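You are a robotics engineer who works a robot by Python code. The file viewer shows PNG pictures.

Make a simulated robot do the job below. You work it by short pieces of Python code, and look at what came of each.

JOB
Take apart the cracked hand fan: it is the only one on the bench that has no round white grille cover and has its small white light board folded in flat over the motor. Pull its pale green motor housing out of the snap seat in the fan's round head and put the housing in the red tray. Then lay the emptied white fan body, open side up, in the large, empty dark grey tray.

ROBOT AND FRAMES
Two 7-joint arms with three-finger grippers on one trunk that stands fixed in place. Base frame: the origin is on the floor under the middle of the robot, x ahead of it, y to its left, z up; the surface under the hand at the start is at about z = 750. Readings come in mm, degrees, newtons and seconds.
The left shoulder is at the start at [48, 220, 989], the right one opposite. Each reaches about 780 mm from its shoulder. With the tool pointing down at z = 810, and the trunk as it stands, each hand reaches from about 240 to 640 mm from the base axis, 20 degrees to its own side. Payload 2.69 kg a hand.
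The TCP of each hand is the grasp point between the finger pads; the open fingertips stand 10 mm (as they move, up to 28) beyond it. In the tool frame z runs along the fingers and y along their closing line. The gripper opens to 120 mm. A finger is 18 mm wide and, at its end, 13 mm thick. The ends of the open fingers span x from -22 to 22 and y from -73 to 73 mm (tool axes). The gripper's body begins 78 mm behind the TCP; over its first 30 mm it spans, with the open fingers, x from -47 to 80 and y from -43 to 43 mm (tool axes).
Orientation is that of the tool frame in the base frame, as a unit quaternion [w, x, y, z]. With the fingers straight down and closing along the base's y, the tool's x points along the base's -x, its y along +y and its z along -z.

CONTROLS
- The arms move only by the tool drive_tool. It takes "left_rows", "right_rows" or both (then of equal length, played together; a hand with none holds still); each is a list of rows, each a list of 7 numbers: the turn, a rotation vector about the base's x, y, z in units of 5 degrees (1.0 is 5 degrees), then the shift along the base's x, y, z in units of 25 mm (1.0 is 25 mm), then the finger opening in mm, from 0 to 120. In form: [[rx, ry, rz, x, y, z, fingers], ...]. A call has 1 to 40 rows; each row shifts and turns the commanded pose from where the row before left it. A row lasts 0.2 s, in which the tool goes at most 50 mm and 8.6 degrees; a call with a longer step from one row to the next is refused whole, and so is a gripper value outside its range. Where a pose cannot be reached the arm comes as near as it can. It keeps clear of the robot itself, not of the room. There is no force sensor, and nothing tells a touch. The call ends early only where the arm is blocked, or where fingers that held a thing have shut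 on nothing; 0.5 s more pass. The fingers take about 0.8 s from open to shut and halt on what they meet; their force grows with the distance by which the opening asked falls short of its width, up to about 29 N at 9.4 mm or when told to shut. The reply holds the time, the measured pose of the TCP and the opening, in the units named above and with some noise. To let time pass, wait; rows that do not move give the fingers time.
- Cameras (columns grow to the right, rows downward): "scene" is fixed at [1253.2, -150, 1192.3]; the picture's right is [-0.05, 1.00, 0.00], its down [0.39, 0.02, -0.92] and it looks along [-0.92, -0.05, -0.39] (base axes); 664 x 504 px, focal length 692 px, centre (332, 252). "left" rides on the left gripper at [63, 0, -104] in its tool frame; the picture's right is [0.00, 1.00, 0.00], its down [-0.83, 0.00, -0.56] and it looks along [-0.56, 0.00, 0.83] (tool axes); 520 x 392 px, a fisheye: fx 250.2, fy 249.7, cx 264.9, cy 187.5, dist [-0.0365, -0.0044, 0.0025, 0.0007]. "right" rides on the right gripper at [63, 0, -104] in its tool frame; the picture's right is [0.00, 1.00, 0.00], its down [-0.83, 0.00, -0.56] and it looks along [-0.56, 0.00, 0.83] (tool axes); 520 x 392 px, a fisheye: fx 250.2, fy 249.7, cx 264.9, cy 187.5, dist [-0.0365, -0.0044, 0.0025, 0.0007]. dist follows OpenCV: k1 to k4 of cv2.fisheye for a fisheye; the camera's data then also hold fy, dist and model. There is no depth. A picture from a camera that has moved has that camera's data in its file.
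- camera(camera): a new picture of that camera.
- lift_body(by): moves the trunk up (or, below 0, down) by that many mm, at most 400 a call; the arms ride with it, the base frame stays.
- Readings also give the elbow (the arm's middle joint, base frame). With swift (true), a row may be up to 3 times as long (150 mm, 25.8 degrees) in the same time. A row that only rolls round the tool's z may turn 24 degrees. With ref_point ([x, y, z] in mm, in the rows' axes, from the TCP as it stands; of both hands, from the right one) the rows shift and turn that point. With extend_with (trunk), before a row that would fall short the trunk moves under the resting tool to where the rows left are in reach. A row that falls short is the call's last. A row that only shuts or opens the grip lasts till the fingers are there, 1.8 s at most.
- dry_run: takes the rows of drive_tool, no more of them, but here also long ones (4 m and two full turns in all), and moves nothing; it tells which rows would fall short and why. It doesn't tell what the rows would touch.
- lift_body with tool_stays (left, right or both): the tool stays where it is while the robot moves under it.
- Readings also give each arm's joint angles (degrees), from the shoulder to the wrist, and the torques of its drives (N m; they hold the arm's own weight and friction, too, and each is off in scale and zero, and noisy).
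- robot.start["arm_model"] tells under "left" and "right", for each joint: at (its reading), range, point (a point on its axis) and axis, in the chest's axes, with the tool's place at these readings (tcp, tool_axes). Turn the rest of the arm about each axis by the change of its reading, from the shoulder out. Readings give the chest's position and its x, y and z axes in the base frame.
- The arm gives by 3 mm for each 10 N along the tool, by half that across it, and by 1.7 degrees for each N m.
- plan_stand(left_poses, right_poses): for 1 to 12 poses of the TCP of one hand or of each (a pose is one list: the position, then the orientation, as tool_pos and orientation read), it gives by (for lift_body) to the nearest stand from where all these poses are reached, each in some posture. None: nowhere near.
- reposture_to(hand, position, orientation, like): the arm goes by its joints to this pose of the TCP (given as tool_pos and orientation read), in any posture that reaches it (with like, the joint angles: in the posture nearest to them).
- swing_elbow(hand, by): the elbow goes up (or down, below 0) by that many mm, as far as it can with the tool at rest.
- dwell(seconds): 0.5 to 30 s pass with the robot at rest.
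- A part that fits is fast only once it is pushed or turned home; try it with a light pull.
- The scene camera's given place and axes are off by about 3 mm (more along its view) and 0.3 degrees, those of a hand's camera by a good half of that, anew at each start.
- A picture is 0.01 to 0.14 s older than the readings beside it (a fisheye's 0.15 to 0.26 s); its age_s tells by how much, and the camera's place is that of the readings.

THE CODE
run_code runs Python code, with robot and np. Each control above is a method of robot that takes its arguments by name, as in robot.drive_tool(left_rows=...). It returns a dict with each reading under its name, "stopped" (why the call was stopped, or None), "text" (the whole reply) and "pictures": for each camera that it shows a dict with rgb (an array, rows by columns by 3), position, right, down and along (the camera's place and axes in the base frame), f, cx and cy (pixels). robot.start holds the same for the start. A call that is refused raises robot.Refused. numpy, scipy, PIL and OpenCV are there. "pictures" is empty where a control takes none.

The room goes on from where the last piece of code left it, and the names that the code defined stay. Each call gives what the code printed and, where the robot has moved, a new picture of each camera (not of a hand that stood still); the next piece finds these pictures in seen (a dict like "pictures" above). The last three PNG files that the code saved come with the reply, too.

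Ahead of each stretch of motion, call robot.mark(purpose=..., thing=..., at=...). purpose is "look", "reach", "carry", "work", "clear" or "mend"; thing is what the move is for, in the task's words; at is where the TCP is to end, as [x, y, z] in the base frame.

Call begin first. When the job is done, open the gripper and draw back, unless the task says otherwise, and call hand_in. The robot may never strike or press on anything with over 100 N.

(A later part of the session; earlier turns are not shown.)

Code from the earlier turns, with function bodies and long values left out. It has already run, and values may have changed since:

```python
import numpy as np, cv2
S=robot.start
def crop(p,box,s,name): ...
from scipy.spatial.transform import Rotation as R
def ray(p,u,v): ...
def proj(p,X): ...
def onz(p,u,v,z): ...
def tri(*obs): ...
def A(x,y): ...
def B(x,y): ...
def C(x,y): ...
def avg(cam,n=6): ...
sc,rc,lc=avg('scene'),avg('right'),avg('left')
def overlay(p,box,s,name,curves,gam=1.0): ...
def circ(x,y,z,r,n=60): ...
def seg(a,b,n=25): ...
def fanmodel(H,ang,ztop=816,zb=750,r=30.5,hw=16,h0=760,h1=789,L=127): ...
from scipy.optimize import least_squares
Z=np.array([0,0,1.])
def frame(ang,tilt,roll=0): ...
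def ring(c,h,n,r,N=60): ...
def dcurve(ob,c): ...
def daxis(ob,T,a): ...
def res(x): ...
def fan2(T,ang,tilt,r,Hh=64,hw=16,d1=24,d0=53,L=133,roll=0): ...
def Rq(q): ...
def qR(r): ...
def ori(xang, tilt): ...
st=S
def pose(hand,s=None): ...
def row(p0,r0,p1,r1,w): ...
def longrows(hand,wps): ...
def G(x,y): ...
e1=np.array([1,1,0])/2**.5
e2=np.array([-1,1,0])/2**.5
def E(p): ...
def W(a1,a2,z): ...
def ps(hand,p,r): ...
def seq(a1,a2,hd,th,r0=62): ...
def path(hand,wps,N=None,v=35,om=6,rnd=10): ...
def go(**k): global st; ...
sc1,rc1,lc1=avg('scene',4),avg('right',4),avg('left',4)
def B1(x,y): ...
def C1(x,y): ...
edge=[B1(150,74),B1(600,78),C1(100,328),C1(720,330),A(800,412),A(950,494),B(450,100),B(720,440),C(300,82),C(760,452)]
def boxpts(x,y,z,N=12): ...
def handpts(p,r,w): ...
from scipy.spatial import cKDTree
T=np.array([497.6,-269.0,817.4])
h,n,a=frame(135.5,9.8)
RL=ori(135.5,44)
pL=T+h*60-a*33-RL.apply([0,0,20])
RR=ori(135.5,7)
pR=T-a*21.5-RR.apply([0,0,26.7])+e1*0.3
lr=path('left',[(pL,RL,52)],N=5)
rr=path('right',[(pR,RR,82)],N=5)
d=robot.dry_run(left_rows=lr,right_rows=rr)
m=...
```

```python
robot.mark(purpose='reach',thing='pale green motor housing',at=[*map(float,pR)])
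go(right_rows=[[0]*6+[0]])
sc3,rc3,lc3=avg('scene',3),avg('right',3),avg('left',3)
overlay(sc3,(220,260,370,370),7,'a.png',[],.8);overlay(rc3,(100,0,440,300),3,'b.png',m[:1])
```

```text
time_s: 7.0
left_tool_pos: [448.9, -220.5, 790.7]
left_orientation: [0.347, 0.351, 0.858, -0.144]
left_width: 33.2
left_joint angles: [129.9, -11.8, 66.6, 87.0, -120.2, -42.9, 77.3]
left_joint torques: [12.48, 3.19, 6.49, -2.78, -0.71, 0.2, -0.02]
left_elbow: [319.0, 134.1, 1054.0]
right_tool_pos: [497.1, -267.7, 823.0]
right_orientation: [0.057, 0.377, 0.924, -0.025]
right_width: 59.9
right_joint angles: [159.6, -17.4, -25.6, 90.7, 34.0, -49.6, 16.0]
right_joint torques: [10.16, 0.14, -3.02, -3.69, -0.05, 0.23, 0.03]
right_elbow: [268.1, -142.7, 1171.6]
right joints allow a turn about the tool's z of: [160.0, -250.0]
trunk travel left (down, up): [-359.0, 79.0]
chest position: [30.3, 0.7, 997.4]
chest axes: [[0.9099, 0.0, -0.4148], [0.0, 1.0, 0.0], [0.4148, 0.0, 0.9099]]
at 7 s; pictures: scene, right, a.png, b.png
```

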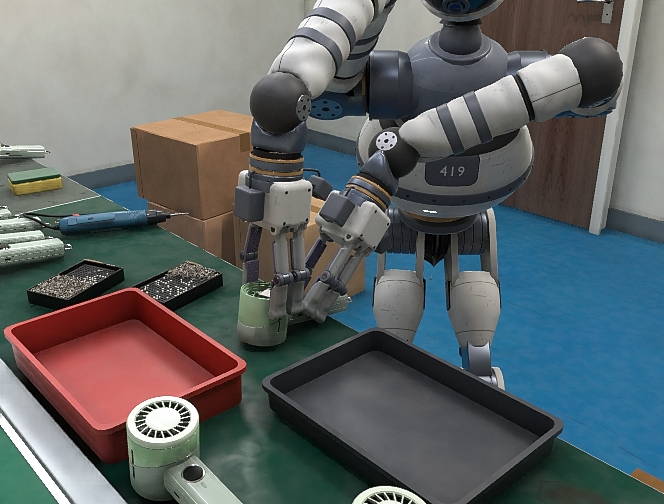

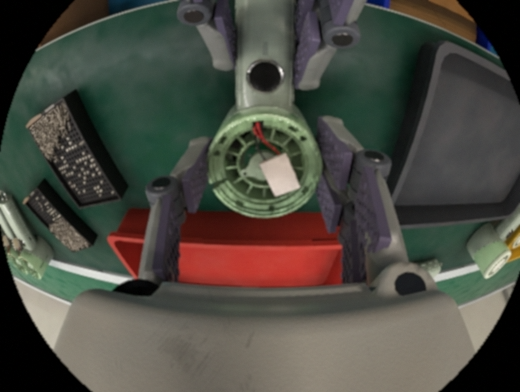

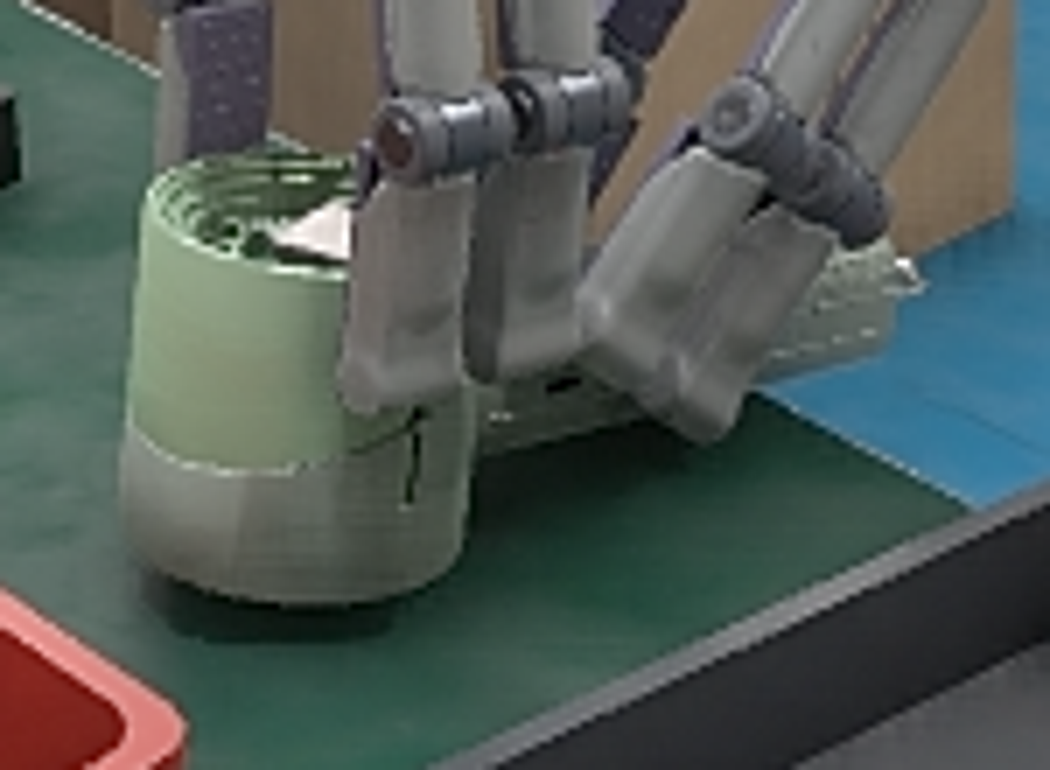

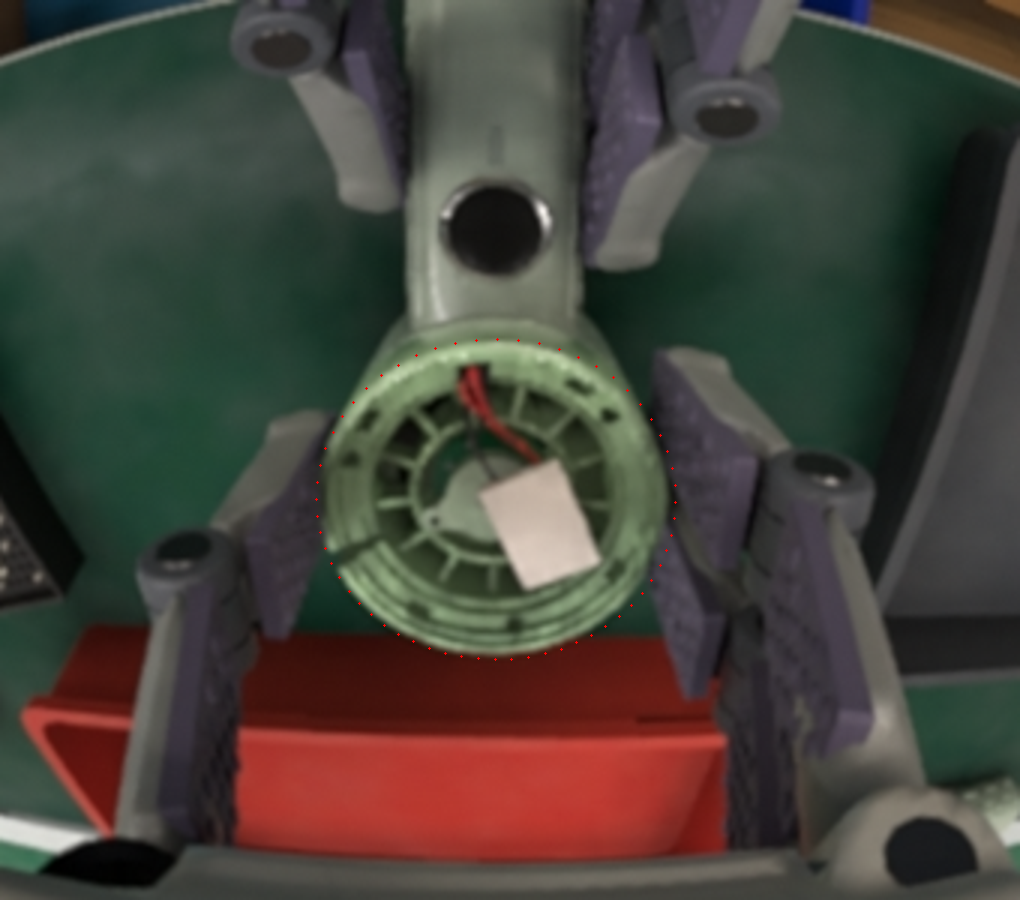

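```python
robot.mark(purpose='work',thing='pale green motor housing, out of the snap seat',at=[*map(float,pR+a*22)])
rows=[[0,0,0,*map(float,a*d/25),0] for d in(2,3,3,3,3,4,4)]
go(right_rows=rows)
sc4,rc4,lc4=avg('scene',3),avg('right',3),avg('left',3)
overlay(sc4,(220,245,370,365),7,'a.png',[],.8);overlay(rc4,(100,0,440,300),3,'b.png',[]);overlay(lc4,(100,0,440,320),3,'c.png',[],.8)
```

```text
time_s: 8.8
left_tool_pos: [449.9, -221.1, 798.1]
left_orientation: [0.357, 0.348, 0.854, -0.147]
left_width: 33.2
left_joint angles: [130.6, -11.2, 67.1, 88.1, -121.8, -43.2, 78.7]
left_joint torques: [5.89, 0.45, 0.56, -0.19, 1.26, -0.47, -0.03]
left_elbow: [320.7, 139.2, 1053.1]
right_tool_pos: [495.0, -263.7, 839.7]
right_orientation: [0.057, 0.377, 0.924, -0.025]
right_width: 59.9
right_joint angles: [162.9, -16.2, -23.3, 90.8, 29.6, -50.8, 19.1]
right_joint torques: [15.66, 0.4, -6.57, -7.01, -0.43, 1.22, 0.0]
right_elbow: [254.8, -148.5, 1183.4]
right joints allow a turn about the tool's z of: [160.0, -250.0]
trunk travel left (down, up): [-359.0, 79.0]
chest position: [29.4, -0.7, 997.7]
chest axes: [[0.9093, -0.0001, -0.4161], [0.0, 1.0, -0.0002], [0.4161, 0.0002, 0.9093]]
at 9 s; pictures: scene, right, left, a.png, b.png, c.png
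```

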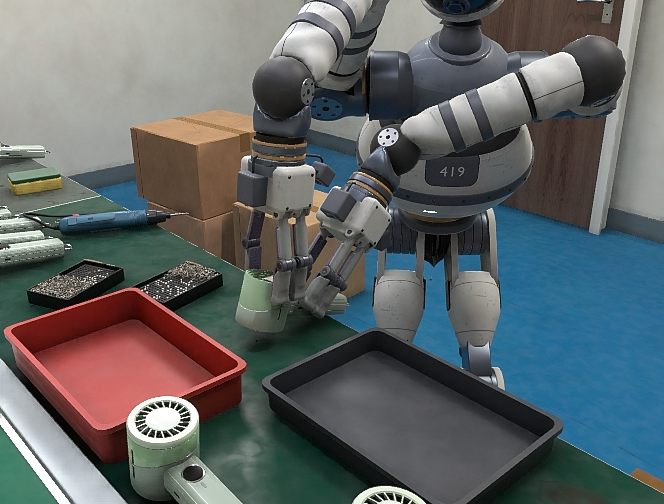

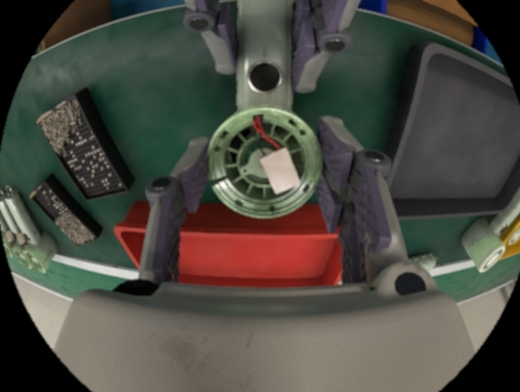

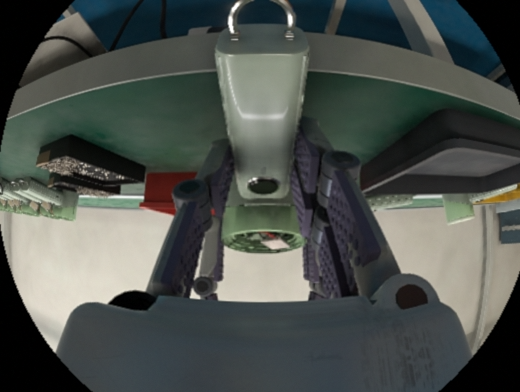

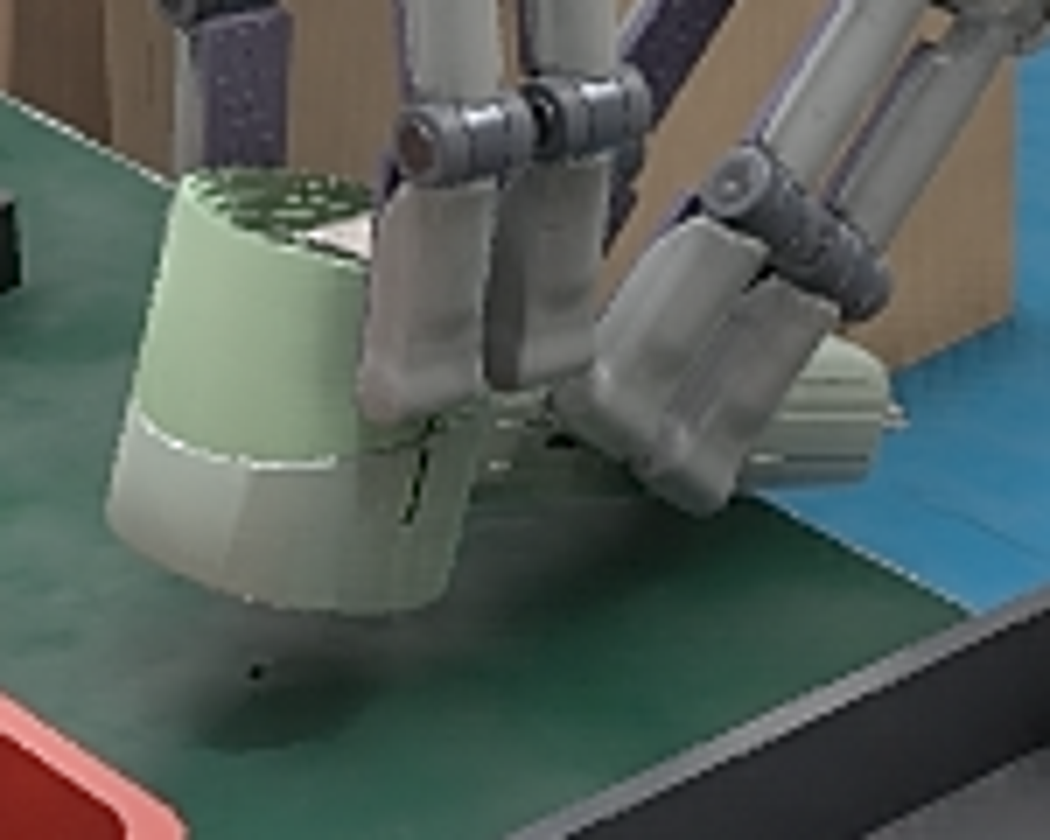

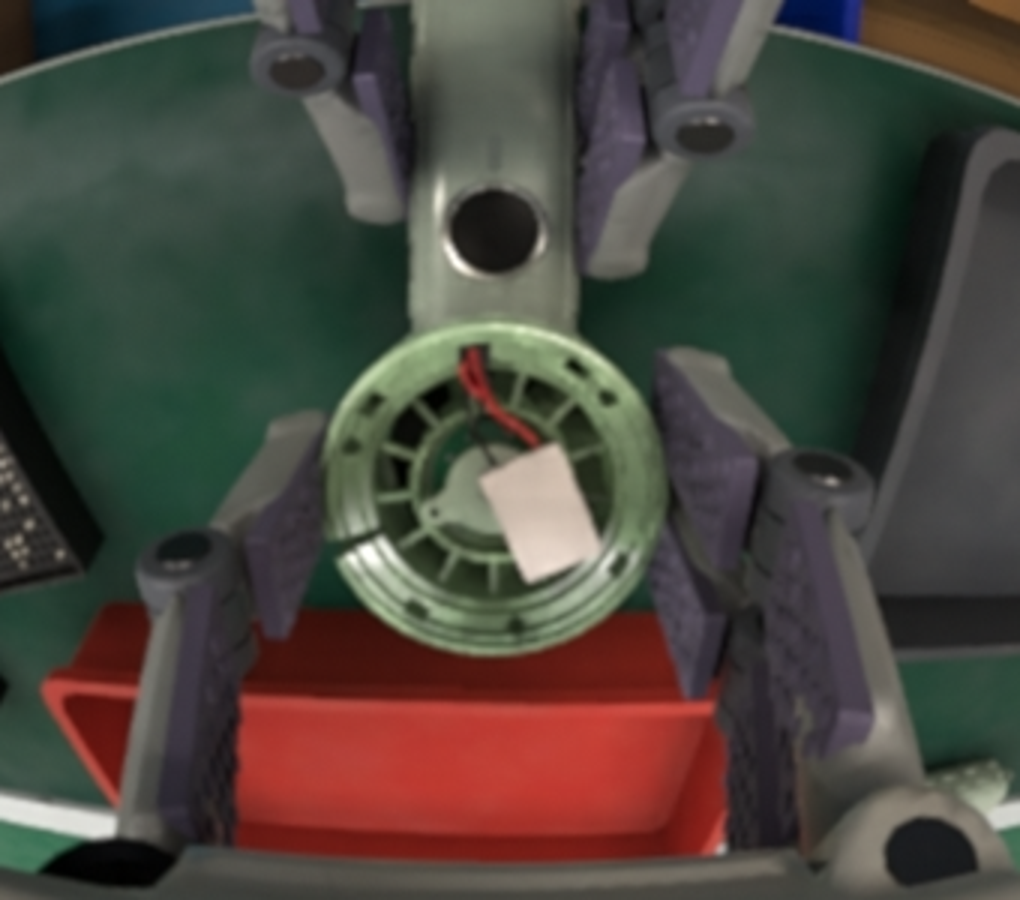

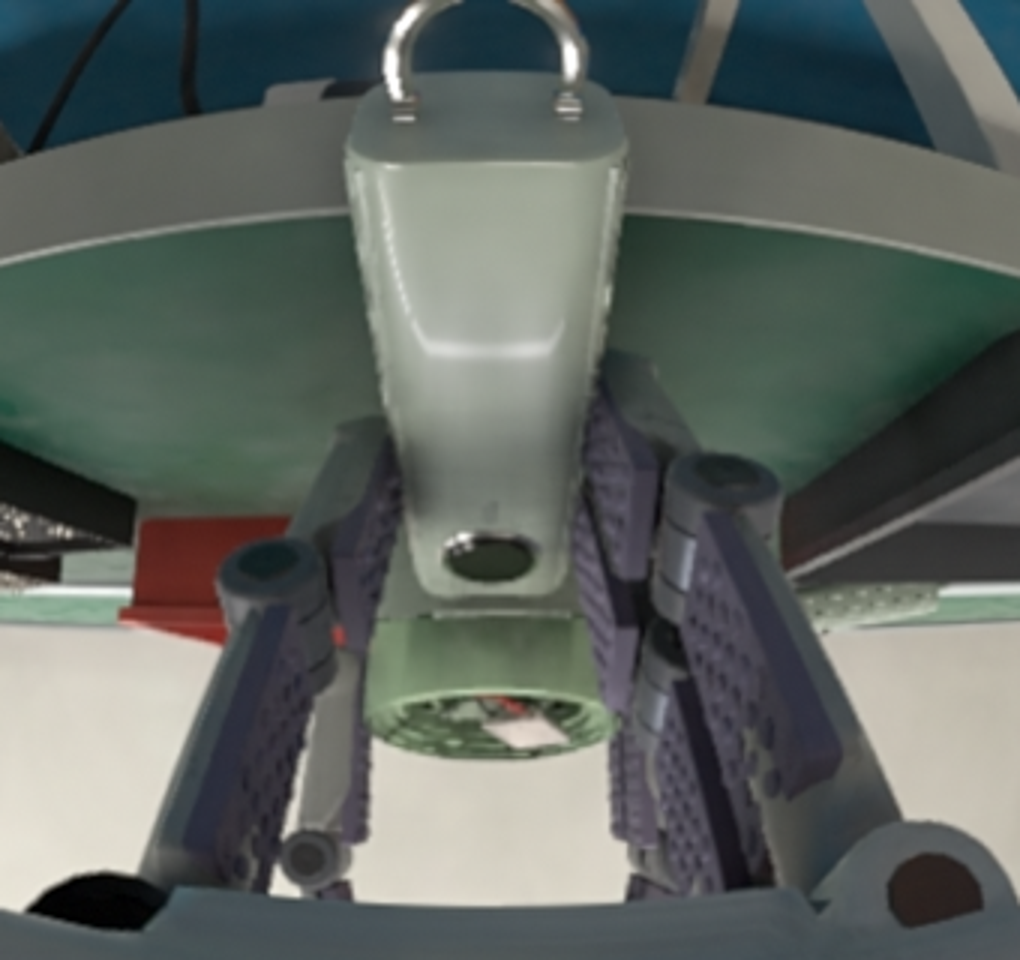

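```python
def jac(hand,s):
    M=S['arm_model'][hand];q=np.radians(np.array(s[hand+'_joint angles'])-M['at'])
    P=np.array(M['point'],float);Ax=np.array(M['axis'],float);tcp=np.array(M['tcp'],float)
    for i in range(7):
        r=R.from_rotvec(Ax[i]*q[i]);tcp=P[i]+r.apply(tcp-P[i])
        if i<6:P[i+1:]=P[i]+r.apply(P[i+1:]-P[i]);Ax[i+1:]=r.apply(Ax[i+1:])
    Cx=np.array(s['chest axes']).T
    J=np.r_[Cx@np.cross(Ax,(tcp-P)/1000).T,Cx@Ax.T];return J,Cx@tcp+s['chest position']
tq0={'left':np.array([12.48,3.19,6.49,-2.78,-0.71,0.2,-0.02]),'right':np.array([10.16,0.14,-3.02,-3.69,-0.05,0.23,0.03])}
def wrench():
    for hd in tq0:
        J,p=jac(hd,st);dt=np.array(st[hd+'_joint torques'])-tq0[hd];w=1/np.array([.6,.6,.3,.3,.08,.08,.04])
        F=np.linalg.lstsq(J.T*w[:,None],dt*w,rcond=None)[0]
        print(hd,'applies (e1,e2,z)',np.round([F[:3]@e1,F[:3]@e2,F[2]],1),'M',np.round([F[3:]@e1,F[3:]@e2,F[5]],2))
wrench()
def A4(x,y):return (sc4,220+x/7-.5,245+y/7-.5)
print(onz(*A4(256,672),752))
def B4(x,y):return (rc4,100+x/3-.5,y/3-.5)
def C4(x,y):return (lc4,100+x/3-.5,y/3-.5)
b=tri(B4(495,230),C4(490,558));t=tri(B4(496,486),C4(492,724));print(b,t)
```

```text
left applies (e1,e2,z) [ -1.3  -3.1 -17.3] M [ 0.72 -0.27  0.26]
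right applies (e1,e2,z) [-1.  -5.4 12.1] M [ 0.42 -0.1   0.04]
[ 507.27944568 -282.05760712  752.        ]
(array([ 464.8, -237.8,  797.8]), [0.3, 0.3]) (array([ 491.2, -263.3,  830.2]), [0.5, 0.5])
at 9 s; pictures: none, as the robot has not moved
```

```python
dR=e2*4.5+Z*8.5;dL=-e2*2.5-Z*3.5;N=5
robot.mark(purpose='work',thing='pale green motor housing, out of the snap seat',at=[*map(float,pose('right')[0]+dR)])
go(right_rows=[[0,0,0,*map(float,dR/N/25),0]]*N,left_rows=[[0,0,0,*map(float,dL/N/25),0]]*N)
wrench()
def look():
    global sc4,rc4,lc4
    sc4,rc4,lc4=avg('scene',3),avg('right',3),avg('left',3)
    overlay(sc4,(220,245,370,365),7,'a.png',[],.8);overlay(rc4,(100,0,440,300),3,'b.png',[]);overlay(lc4,(100,0,440,320),3,'c.png',[],.8)
look()
```

```text
time_s: 10.9
left_tool_pos: [450.8, -222.1, 787.8]
left_orientation: [0.346, 0.35, 0.859, -0.143]
left_width: 33.2
left_joint angles: [129.8, -12.3, 66.4, 86.0, -119.6, -42.6, 76.6]
left_joint torques: [10.66, 2.34, 4.86, -1.8, -0.35, 0.05, 0.02]
left_elbow: [320.1, 132.0, 1050.2]
right_tool_pos: [490.7, -261.5, 853.1]
right_orientation: [0.057, 0.377, 0.924, -0.025]
right_width: 59.9
right_joint angles: [164.9, -16.8, -23.3, 91.2, 29.3, -52.4, 19.4]
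right_joint torques: [10.26, -0.3, -2.94, -3.42, -0.07, 0.38, 0.0]
right_elbow: [249.8, -145.2, 1190.3]
left joints allow a turn about the tool's z of: [70.0, -140.0]
right joints allow a turn about the tool's z of: [160.0, -250.0]
trunk travel left (down, up): [-359.0, 79.0]
chest position: [29.6, -0.9, 997.7]
chest axes: [[0.9093, 0.0, -0.4162], [0.0, 1.0, 0.0], [0.4162, 0.0, 0.9093]]
left applies (e1,e2,z) [-0.5  1.1 -5.4] M [-0.49 -0.08  0.13]
right applies (e1,e2,z) [-1.3  2.5 -0.5] M [-0.7  -0.32  0.07]
at 11 s; pictures: scene, right, left, a.png, b.png, c.png
```

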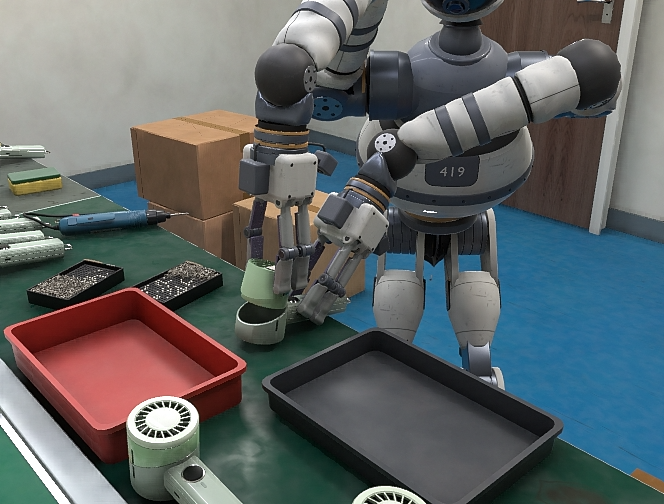

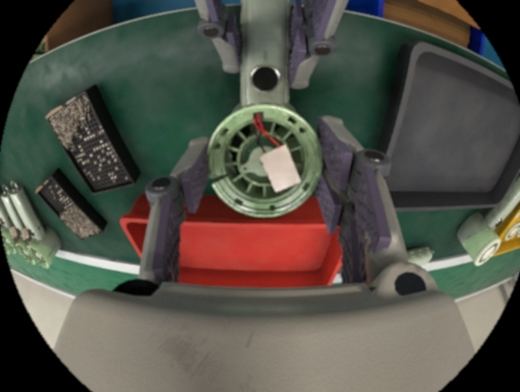

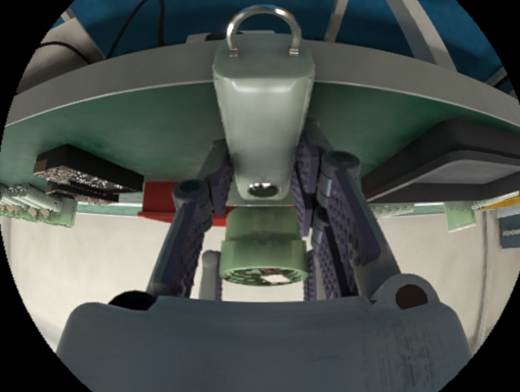

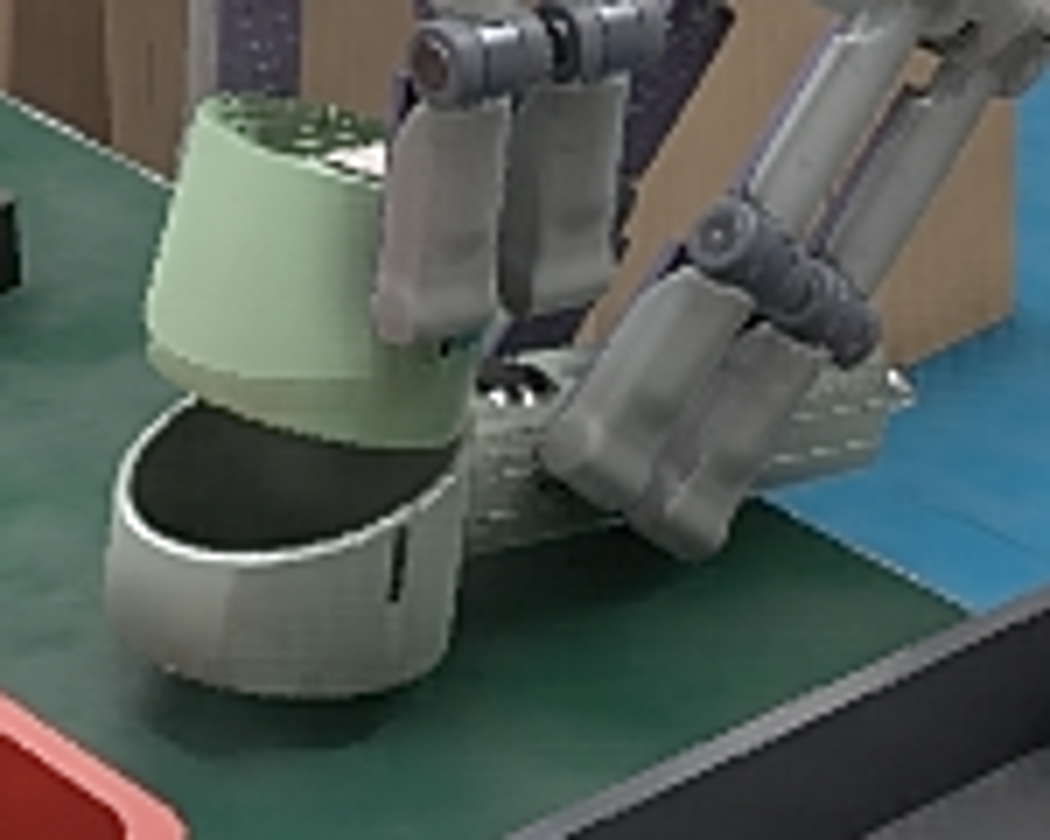

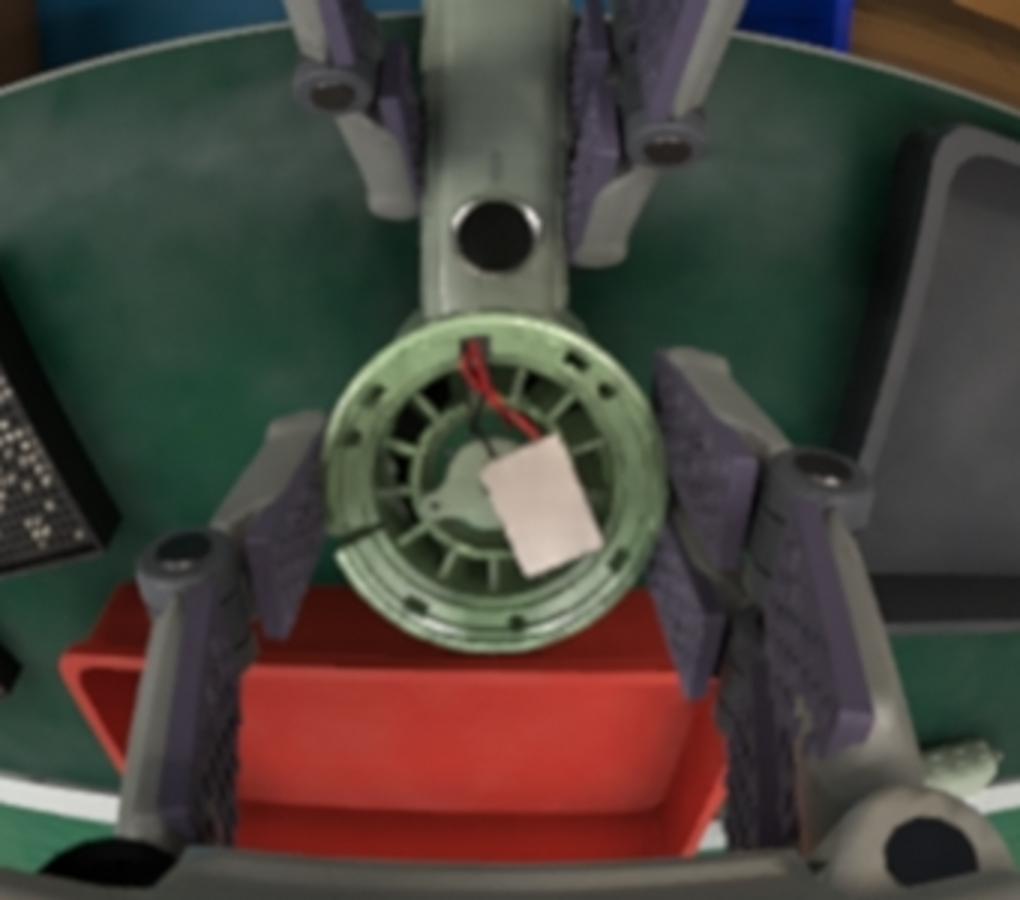

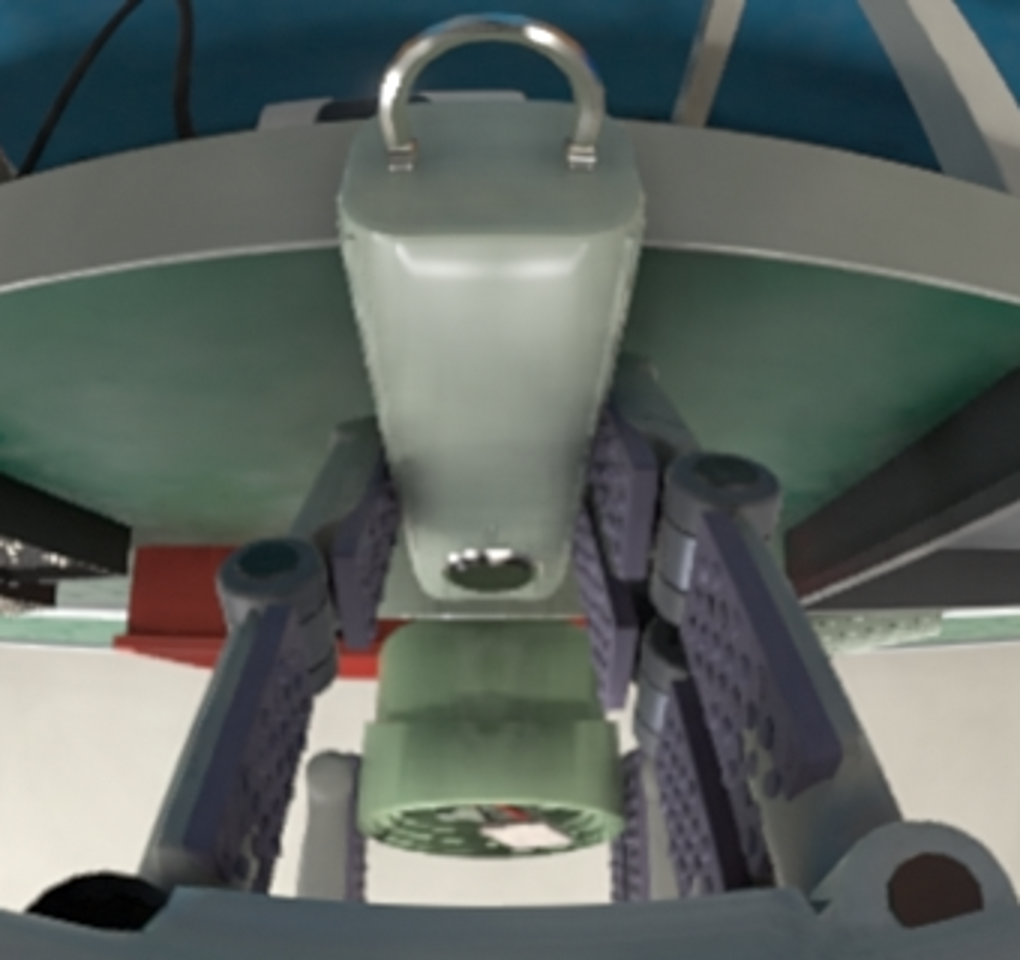

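```python
rim=[B4(327,480),B4(667,485),B4(497,312),B4(497,652),B4(377,362),B4(617,603),C4(490,857),C4(358,828),C4(620,830),A4(197,100),A4(260,148),A4(340,174)]
side=[A4(185,140),A4(168,210),A4(150,280)]
bot=[A4(200,398),A4(280,430),A4(350,445),A4(410,448),C4(490,619)]
def res(x):
    T_=x[:3];h_,n_,a_=frame(135.5,x[3]);c=ring(T_,h_,n_,x[4],1500);cb=ring(T_-a_*x[5],h_,n_,28,1500)
    return [dcurve(o,c) for o in rim]+[(daxis(o,T_,a_)-x[4])/1.3 for o in side]+[dcurve(o,cb) for o in bot[:4]]
f=least_squares(res,[487,-259,843,21,30,46],diff_step=1e-4);print(f.x.round(1),np.round(f.fun,1))
Th=f.x[:3];hh,nh,ah=frame(135.5,f.x[3]);Lh=f.x[5]
m=[(ring(Th,hh,nh,f.x[4]),(255,0,0)),(ring(Th-ah*Lh,hh,nh,28),(255,255,0))]
p_,r_=pose('right');botT=r_.inv().apply(Th-ah*Lh-p_);axT=r_.inv().apply(ah);print(botT,axT,np.degrees(np.arctan2(axT[0],-axT[2])))
def rect(a0,a1,b0,b1,z):return np.vstack([seg(W(a0,b0,z),W(a1,b0,z),40),seg(W(a1,b0,z),W(a1,b1,z)),seg(W(a1,b1,z),W(a0,b1,z),40),seg(W(a0,b1,z),W(a0,b0,z))])
tr=[(rect(8,252,-798,-642,796),(0,255,255)),(rect(8,252,-798,-642,754),(255,255,0)),(rect(274,521,-631,-461,782),(0,255,255)),(rect(274,521,-631,-461,754),(255,255,0))]
overlay(sc4,(0,245,340,480),4,'a.png',m+tr,.8);overlay(rc1,(130,20,520,300),4,'b.png',tr);overlay(rc,(140,100,400,270),5,'c.png',tr)
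```

```text
[ 488.7 -260.4  844.4   24.3   30.1   44.2] [2.5 0.1 1.2 1.  0.7 0.3 0.1 2.1 0.2 1.8 0.3 0.3 1.5 1.  0.5 0.3 0.5 0.
 0.8]
[-9.7625256  -0.46833596 50.61888085] [ 0.2948033  -0.00224348 -0.95555533] 17.145787146213472
at 11 s; pictures: a.png, b.png, c.png
```

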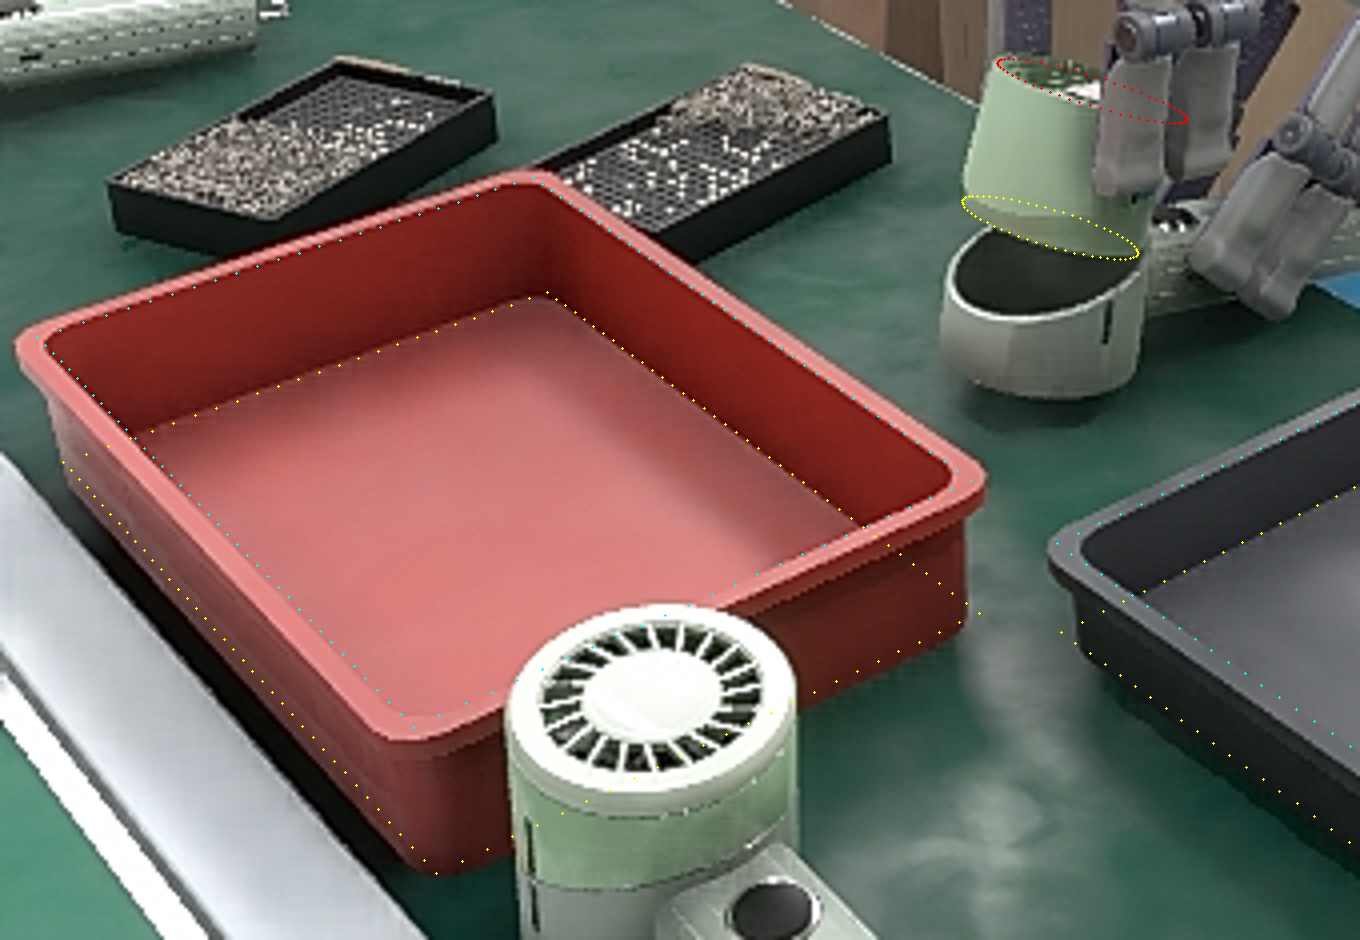

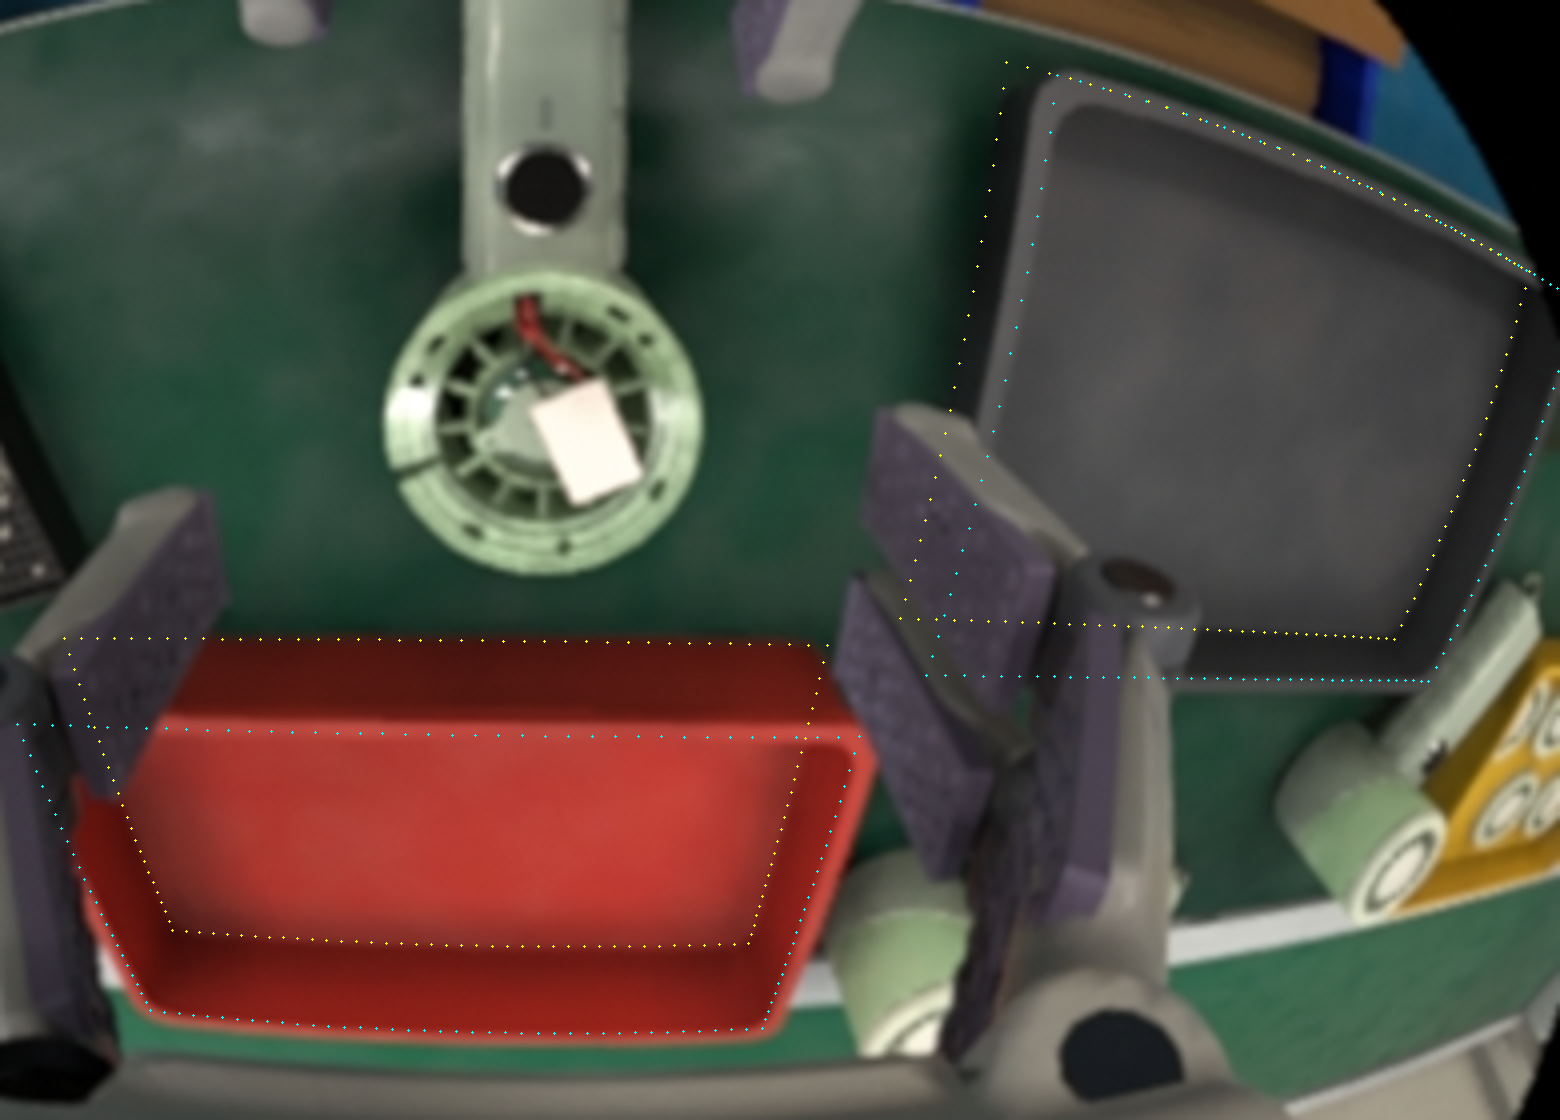

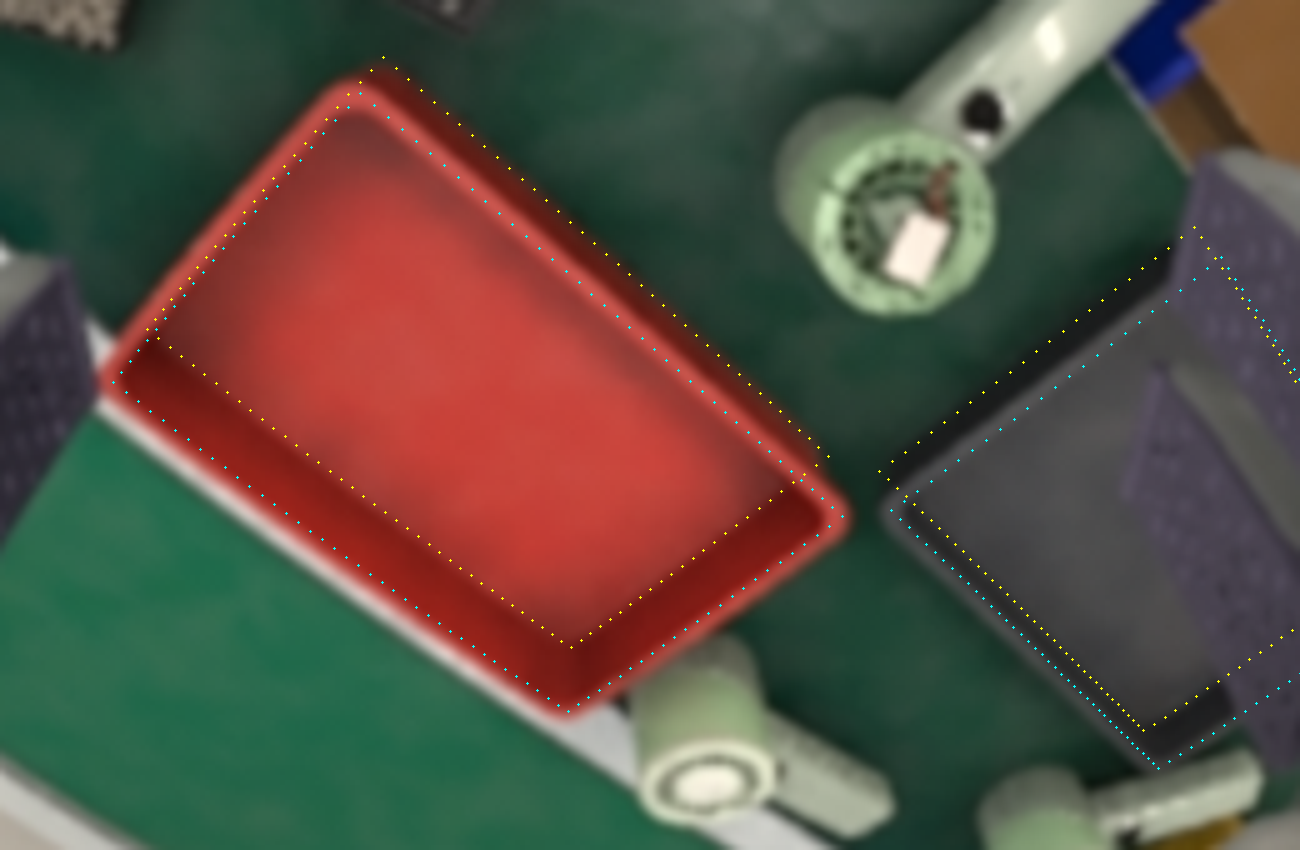

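```python
p_,r_=pose('right')
def redplan(xa,a1,a2,tl=-15.5):
    RD=ori(xa,tl);pD=W(a1,a2,754.5)-RD.apply(botT)
    mid=R.from_rotvec((RD*r_.inv()).as_rotvec()*0.55)*r_
    return [(p_+Z*24,r_,0),((p_+pD)/2*[1,1,0]+Z*884,mid,0),(pD*[1,1,0]+Z*872,RD,0),(pD+Z*12,RD,0)],pD,RD
for xa in(75,60,45,30):
    for a1,a2 in[(70,-708),(85,-712),(105,-716)]:
        w,pD,RD=redplan(xa,a1,a2)
        print(xa,a1,a2,robot.dry_run(right_rows=path('right',w))['text'][:150])
```

```text
75 70 -708 right hand would fall short: row 14, 15 (row 14: the arm is stretched; short by 7.0 mm and 2.0 degrees; no clear posture reaches the last pose from he
75 85 -712 right hand would fall short: row 14, 15 (row 14: the arm is stretched; short by 16.0 mm and 5.0 degrees; no clear posture reaches the last pose from h
75 105 -716 right hand would fall short: row 13, 14, 15 (row 13: the arm is stretched; short by 12.0 mm and 4.0 degrees; no clear posture reaches the last pose fr
60 70 -708 every row is in reach
60 85 -712 right hand would fall short: row 18 (row 18: the arm is stretched; short by 12.0 mm and 2.0 degrees; another posture of the arm reaches the last pose;
60 105 -716 right hand would fall short: row 17 (row 17: the arm is stretched; short by 14.0 mm and 4.0 degrees; no clear posture reaches the last pose from here;
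45 70 -708 every row is in reach
45 85 -712 every row is in reach
45 105 -716 every row is in reach
30 70 -708 every row is in reach
30 85 -712 every row is in reach
30 105 -716 every row is in reach
at 11 s; pictures: scene
```

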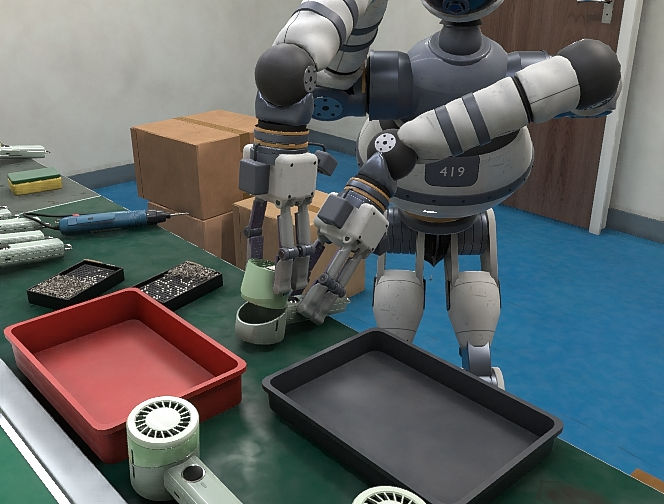

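```python
w,pD,RD=redplan(45,88,-713,-16);w[-1]=(pD+Z*0.5,RD,0)
rows=path('right',w,v=32,om=6,rnd=8)
def play(hand,rows):
    p,r=pose(hand);out=[]
    for k in rows:
        r=R.from_rotvec(np.radians(np.array(k[:3])*5))*r;p=p+np.array(k[3:6])*25;out.append((p,r))
    return out
tree=cKDTree(handpts(*pose('left'),33));ringT=r_.inv().apply(ring(Th-ah*Lh,hh,nh,30)-p_);ok=True
for p,r in play('right',rows):
    b=p+r.apply(ringT);g=tree.query(handpts(p,r,60))[0].min()
    over=(b@e2).max()>-650 and (b@e2).min()<-630
    print(E(p),p[2].round(),'low',b[:,2].min().round(),'gap',g.round(),over)
    if g<15 or (over and b[:,2].min()<806):ok=False
d=robot.dry_run(right_rows=rows);print(ok,d['text'])
if ok and 'every row' in d['text']:
    robot.mark(purpose='carry',thing='pale green motor housing, to the red tray',at=[*map(float,pD)])
    go(right_rows=rows)
    sc5=avg('scene',3);p,r=pose('right')
    overlay(sc5,(50,270,200,390),7,'a.png',[(p+r.apply(ringT),(255,255,0))],.8)
```

```text
[ 162.1 -531.9] 863.0 low 802.0 gap 36.0 False
[ 161.7 -532.8] 874.0 low 812.0 gap 44.0 False
[ 159.8 -537.1] 877.0 low 816.0 gap 51.0 False
[ 157.  -543.5] 878.0 low 817.0 gap 58.0 False
[ 153.9 -550.7] 879.0 low 818.0 gap 64.0 False
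[ 150.5 -558.7] 879.0 low 818.0 gap 72.0 False
[ 146.8 -567.2] 880.0 low 819.0 gap 81.0 False
[ 142.8 -576.3] 880.0 low 820.0 gap 88.0 False
[ 138.7 -585.9] 881.0 low 822.0 gap 93.0 False
[ 134.4 -595.8] 882.0 low 823.0 gap 98.0 True
[ 130.  -605.9] 883.0 low 824.0 gap 103.0 True
[ 125.6 -616.2] 884.0 low 825.0 gap 109.0 True
[ 120.7 -627.4] 883.0 low 826.0 gap 115.0 True
[ 115.3 -639.9] 882.0 low 825.0 gap 122.0 True
[ 109.9 -652.4] 880.0 low 824.0 gap 130.0 True
[ 104.7 -664.5] 878.0 low 823.0 gap 138.0 True
[  99.6 -676.1] 877.0 low 822.0 gap 147.0 True
[  94.8 -687.3] 875.0 low 822.0 gap 156.0 False
[  90.2 -697.8] 874.0 low 821.0 gap 166.0 False
[  86.  -707.5] 873.0 low 820.0 gap 174.0 False
[  83.6 -713.1] 864.0 low 812.0 gap 177.0 False
[  83.4 -713.5] 846.0 low 794.0 gap 171.0 False
[  83.4 -713.5] 830.0 low 778.0 gap 168.0 False
[  83.4 -713.5] 816.0 low 764.0 gap 166.0 False
[  83.4 -713.5] 806.0 low 754.0 gap 165.0 False
True every row is in reach
time_s: 16.3
left_tool_pos: [450.4, -221.7, 787.6]
left_orientation: [0.346, 0.35, 0.859, -0.143]
left_width: 33.2
left_joint angles: [129.8, -12.2, 66.4, 86.0, -119.6, -42.6, 76.6]
left_joint torques: [10.94, 2.23, 5.36, -2.46, -0.56, 0.25, -0.01]
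left_elbow: [320.1, 132.0, 1050.2]
right_tool_pos: [564.1, -444.7, 806.8]
right_orientation: [-0.052, 0.915, 0.379, 0.129]
right_width: 59.9
right_joint angles: [136.4, 18.3, -37.6, 41.5, 46.3, -73.4, 90.2]
right_joint torques: [11.88, -3.88, -1.32, -3.65, 0.27, 0.13, -0.01]
right_elbow: [307.3, -328.5, 1065.5]
right joints allow a turn about the tool's z of: [80.0, -280.0]
trunk travel left (down, up): [-359.0, 79.0]
chest position: [29.5, -0.8, 997.7]
chest axes: [[0.9093, 0.0, -0.4161], [0.0, 1.0, -0.0001], [0.4161, 0.0001, 0.9093]]
at 16 s; pictures: scene, right, a.png
```

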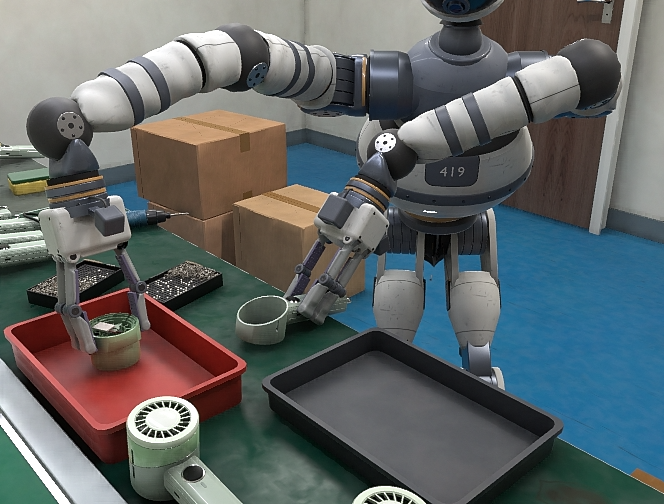

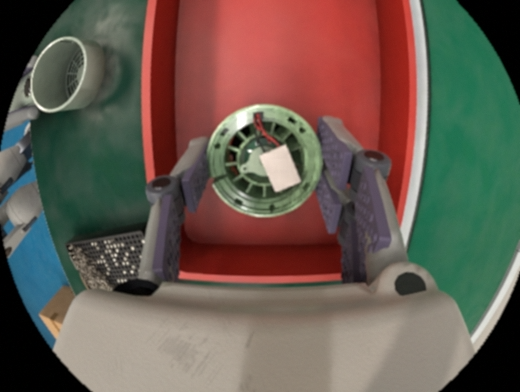

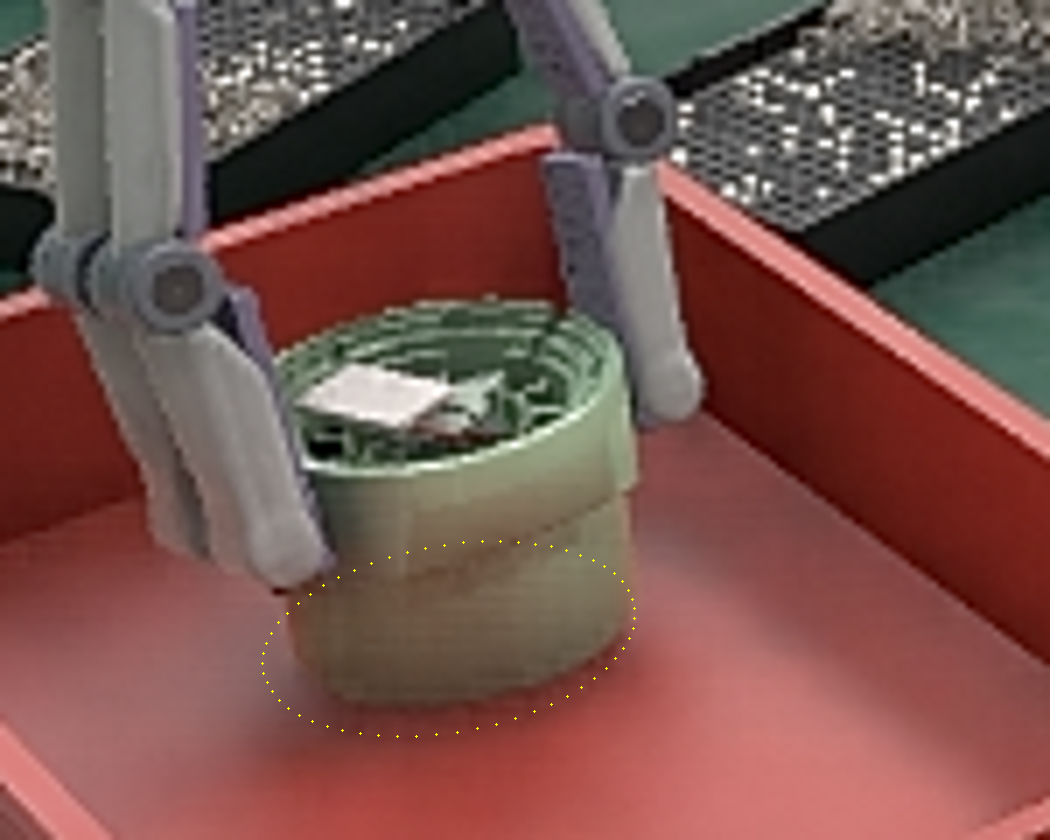

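```python
rc5,lc5=avg('right',3),avg('left',3)
def A5(x,y):return (sc5,50+x/7-.5,270+y/7-.5)
def B5(x,y):return (rc5,100+x/3-.5,y/3-.5)
rim=[B5(327,480),B5(667,485),B5(497,312),B5(497,652),B5(377,362),B5(617,603),A5(500,298),A5(380,313),A5(290,350),A5(620,345),A5(560,427),A5(470,463),A5(370,476),A5(310,470)]
side=[A5(628,390),A5(638,480)]
bot=[A5(320,690),A5(400,709),A5(500,697),A5(570,670),A5(612,640)]
def res(x):
    T_=x[:3];h_,n_,a_=frame(45,x[3]);c=ring(T_,h_,n_,x[4],1500);cb=ring(T_-a_*x[5],h_,n_,x[6],1500)
    return [dcurve(o,c) for o in rim]+[(daxis(o,T_,a_)-x[4])/1.3 for o in side]+[dcurve(o,cb) for o in bot]
f=least_squares(res,[*W(88,-713,799),-1,30,44,26],diff_step=1e-4);print(f.x.round(1),np.round(f.fun,1))
overlay(sc5,(220,270,370,370),7,'a.png',[],.8);overlay(rc5,(0,0,520,300),3,'b.png',tr[:2],.8);overlay(lc1,(340,60,520,200),7,'c.png',tr[2:],.6)
```

```text
[ 5.654e+02 -4.404e+02  8.023e+02 -3.000e-01  2.950e+01  4.430e+01
  2.820e+01] [2.  0.4 0.4 0.3 1.  0.3 0.7 0.1 0.2 2.  0.  0.  0.  0.1 1.8 1.6 0.4 0.
 0.1 0.1 0.3]
at 16 s; pictures: a.png, b.png, c.png
```

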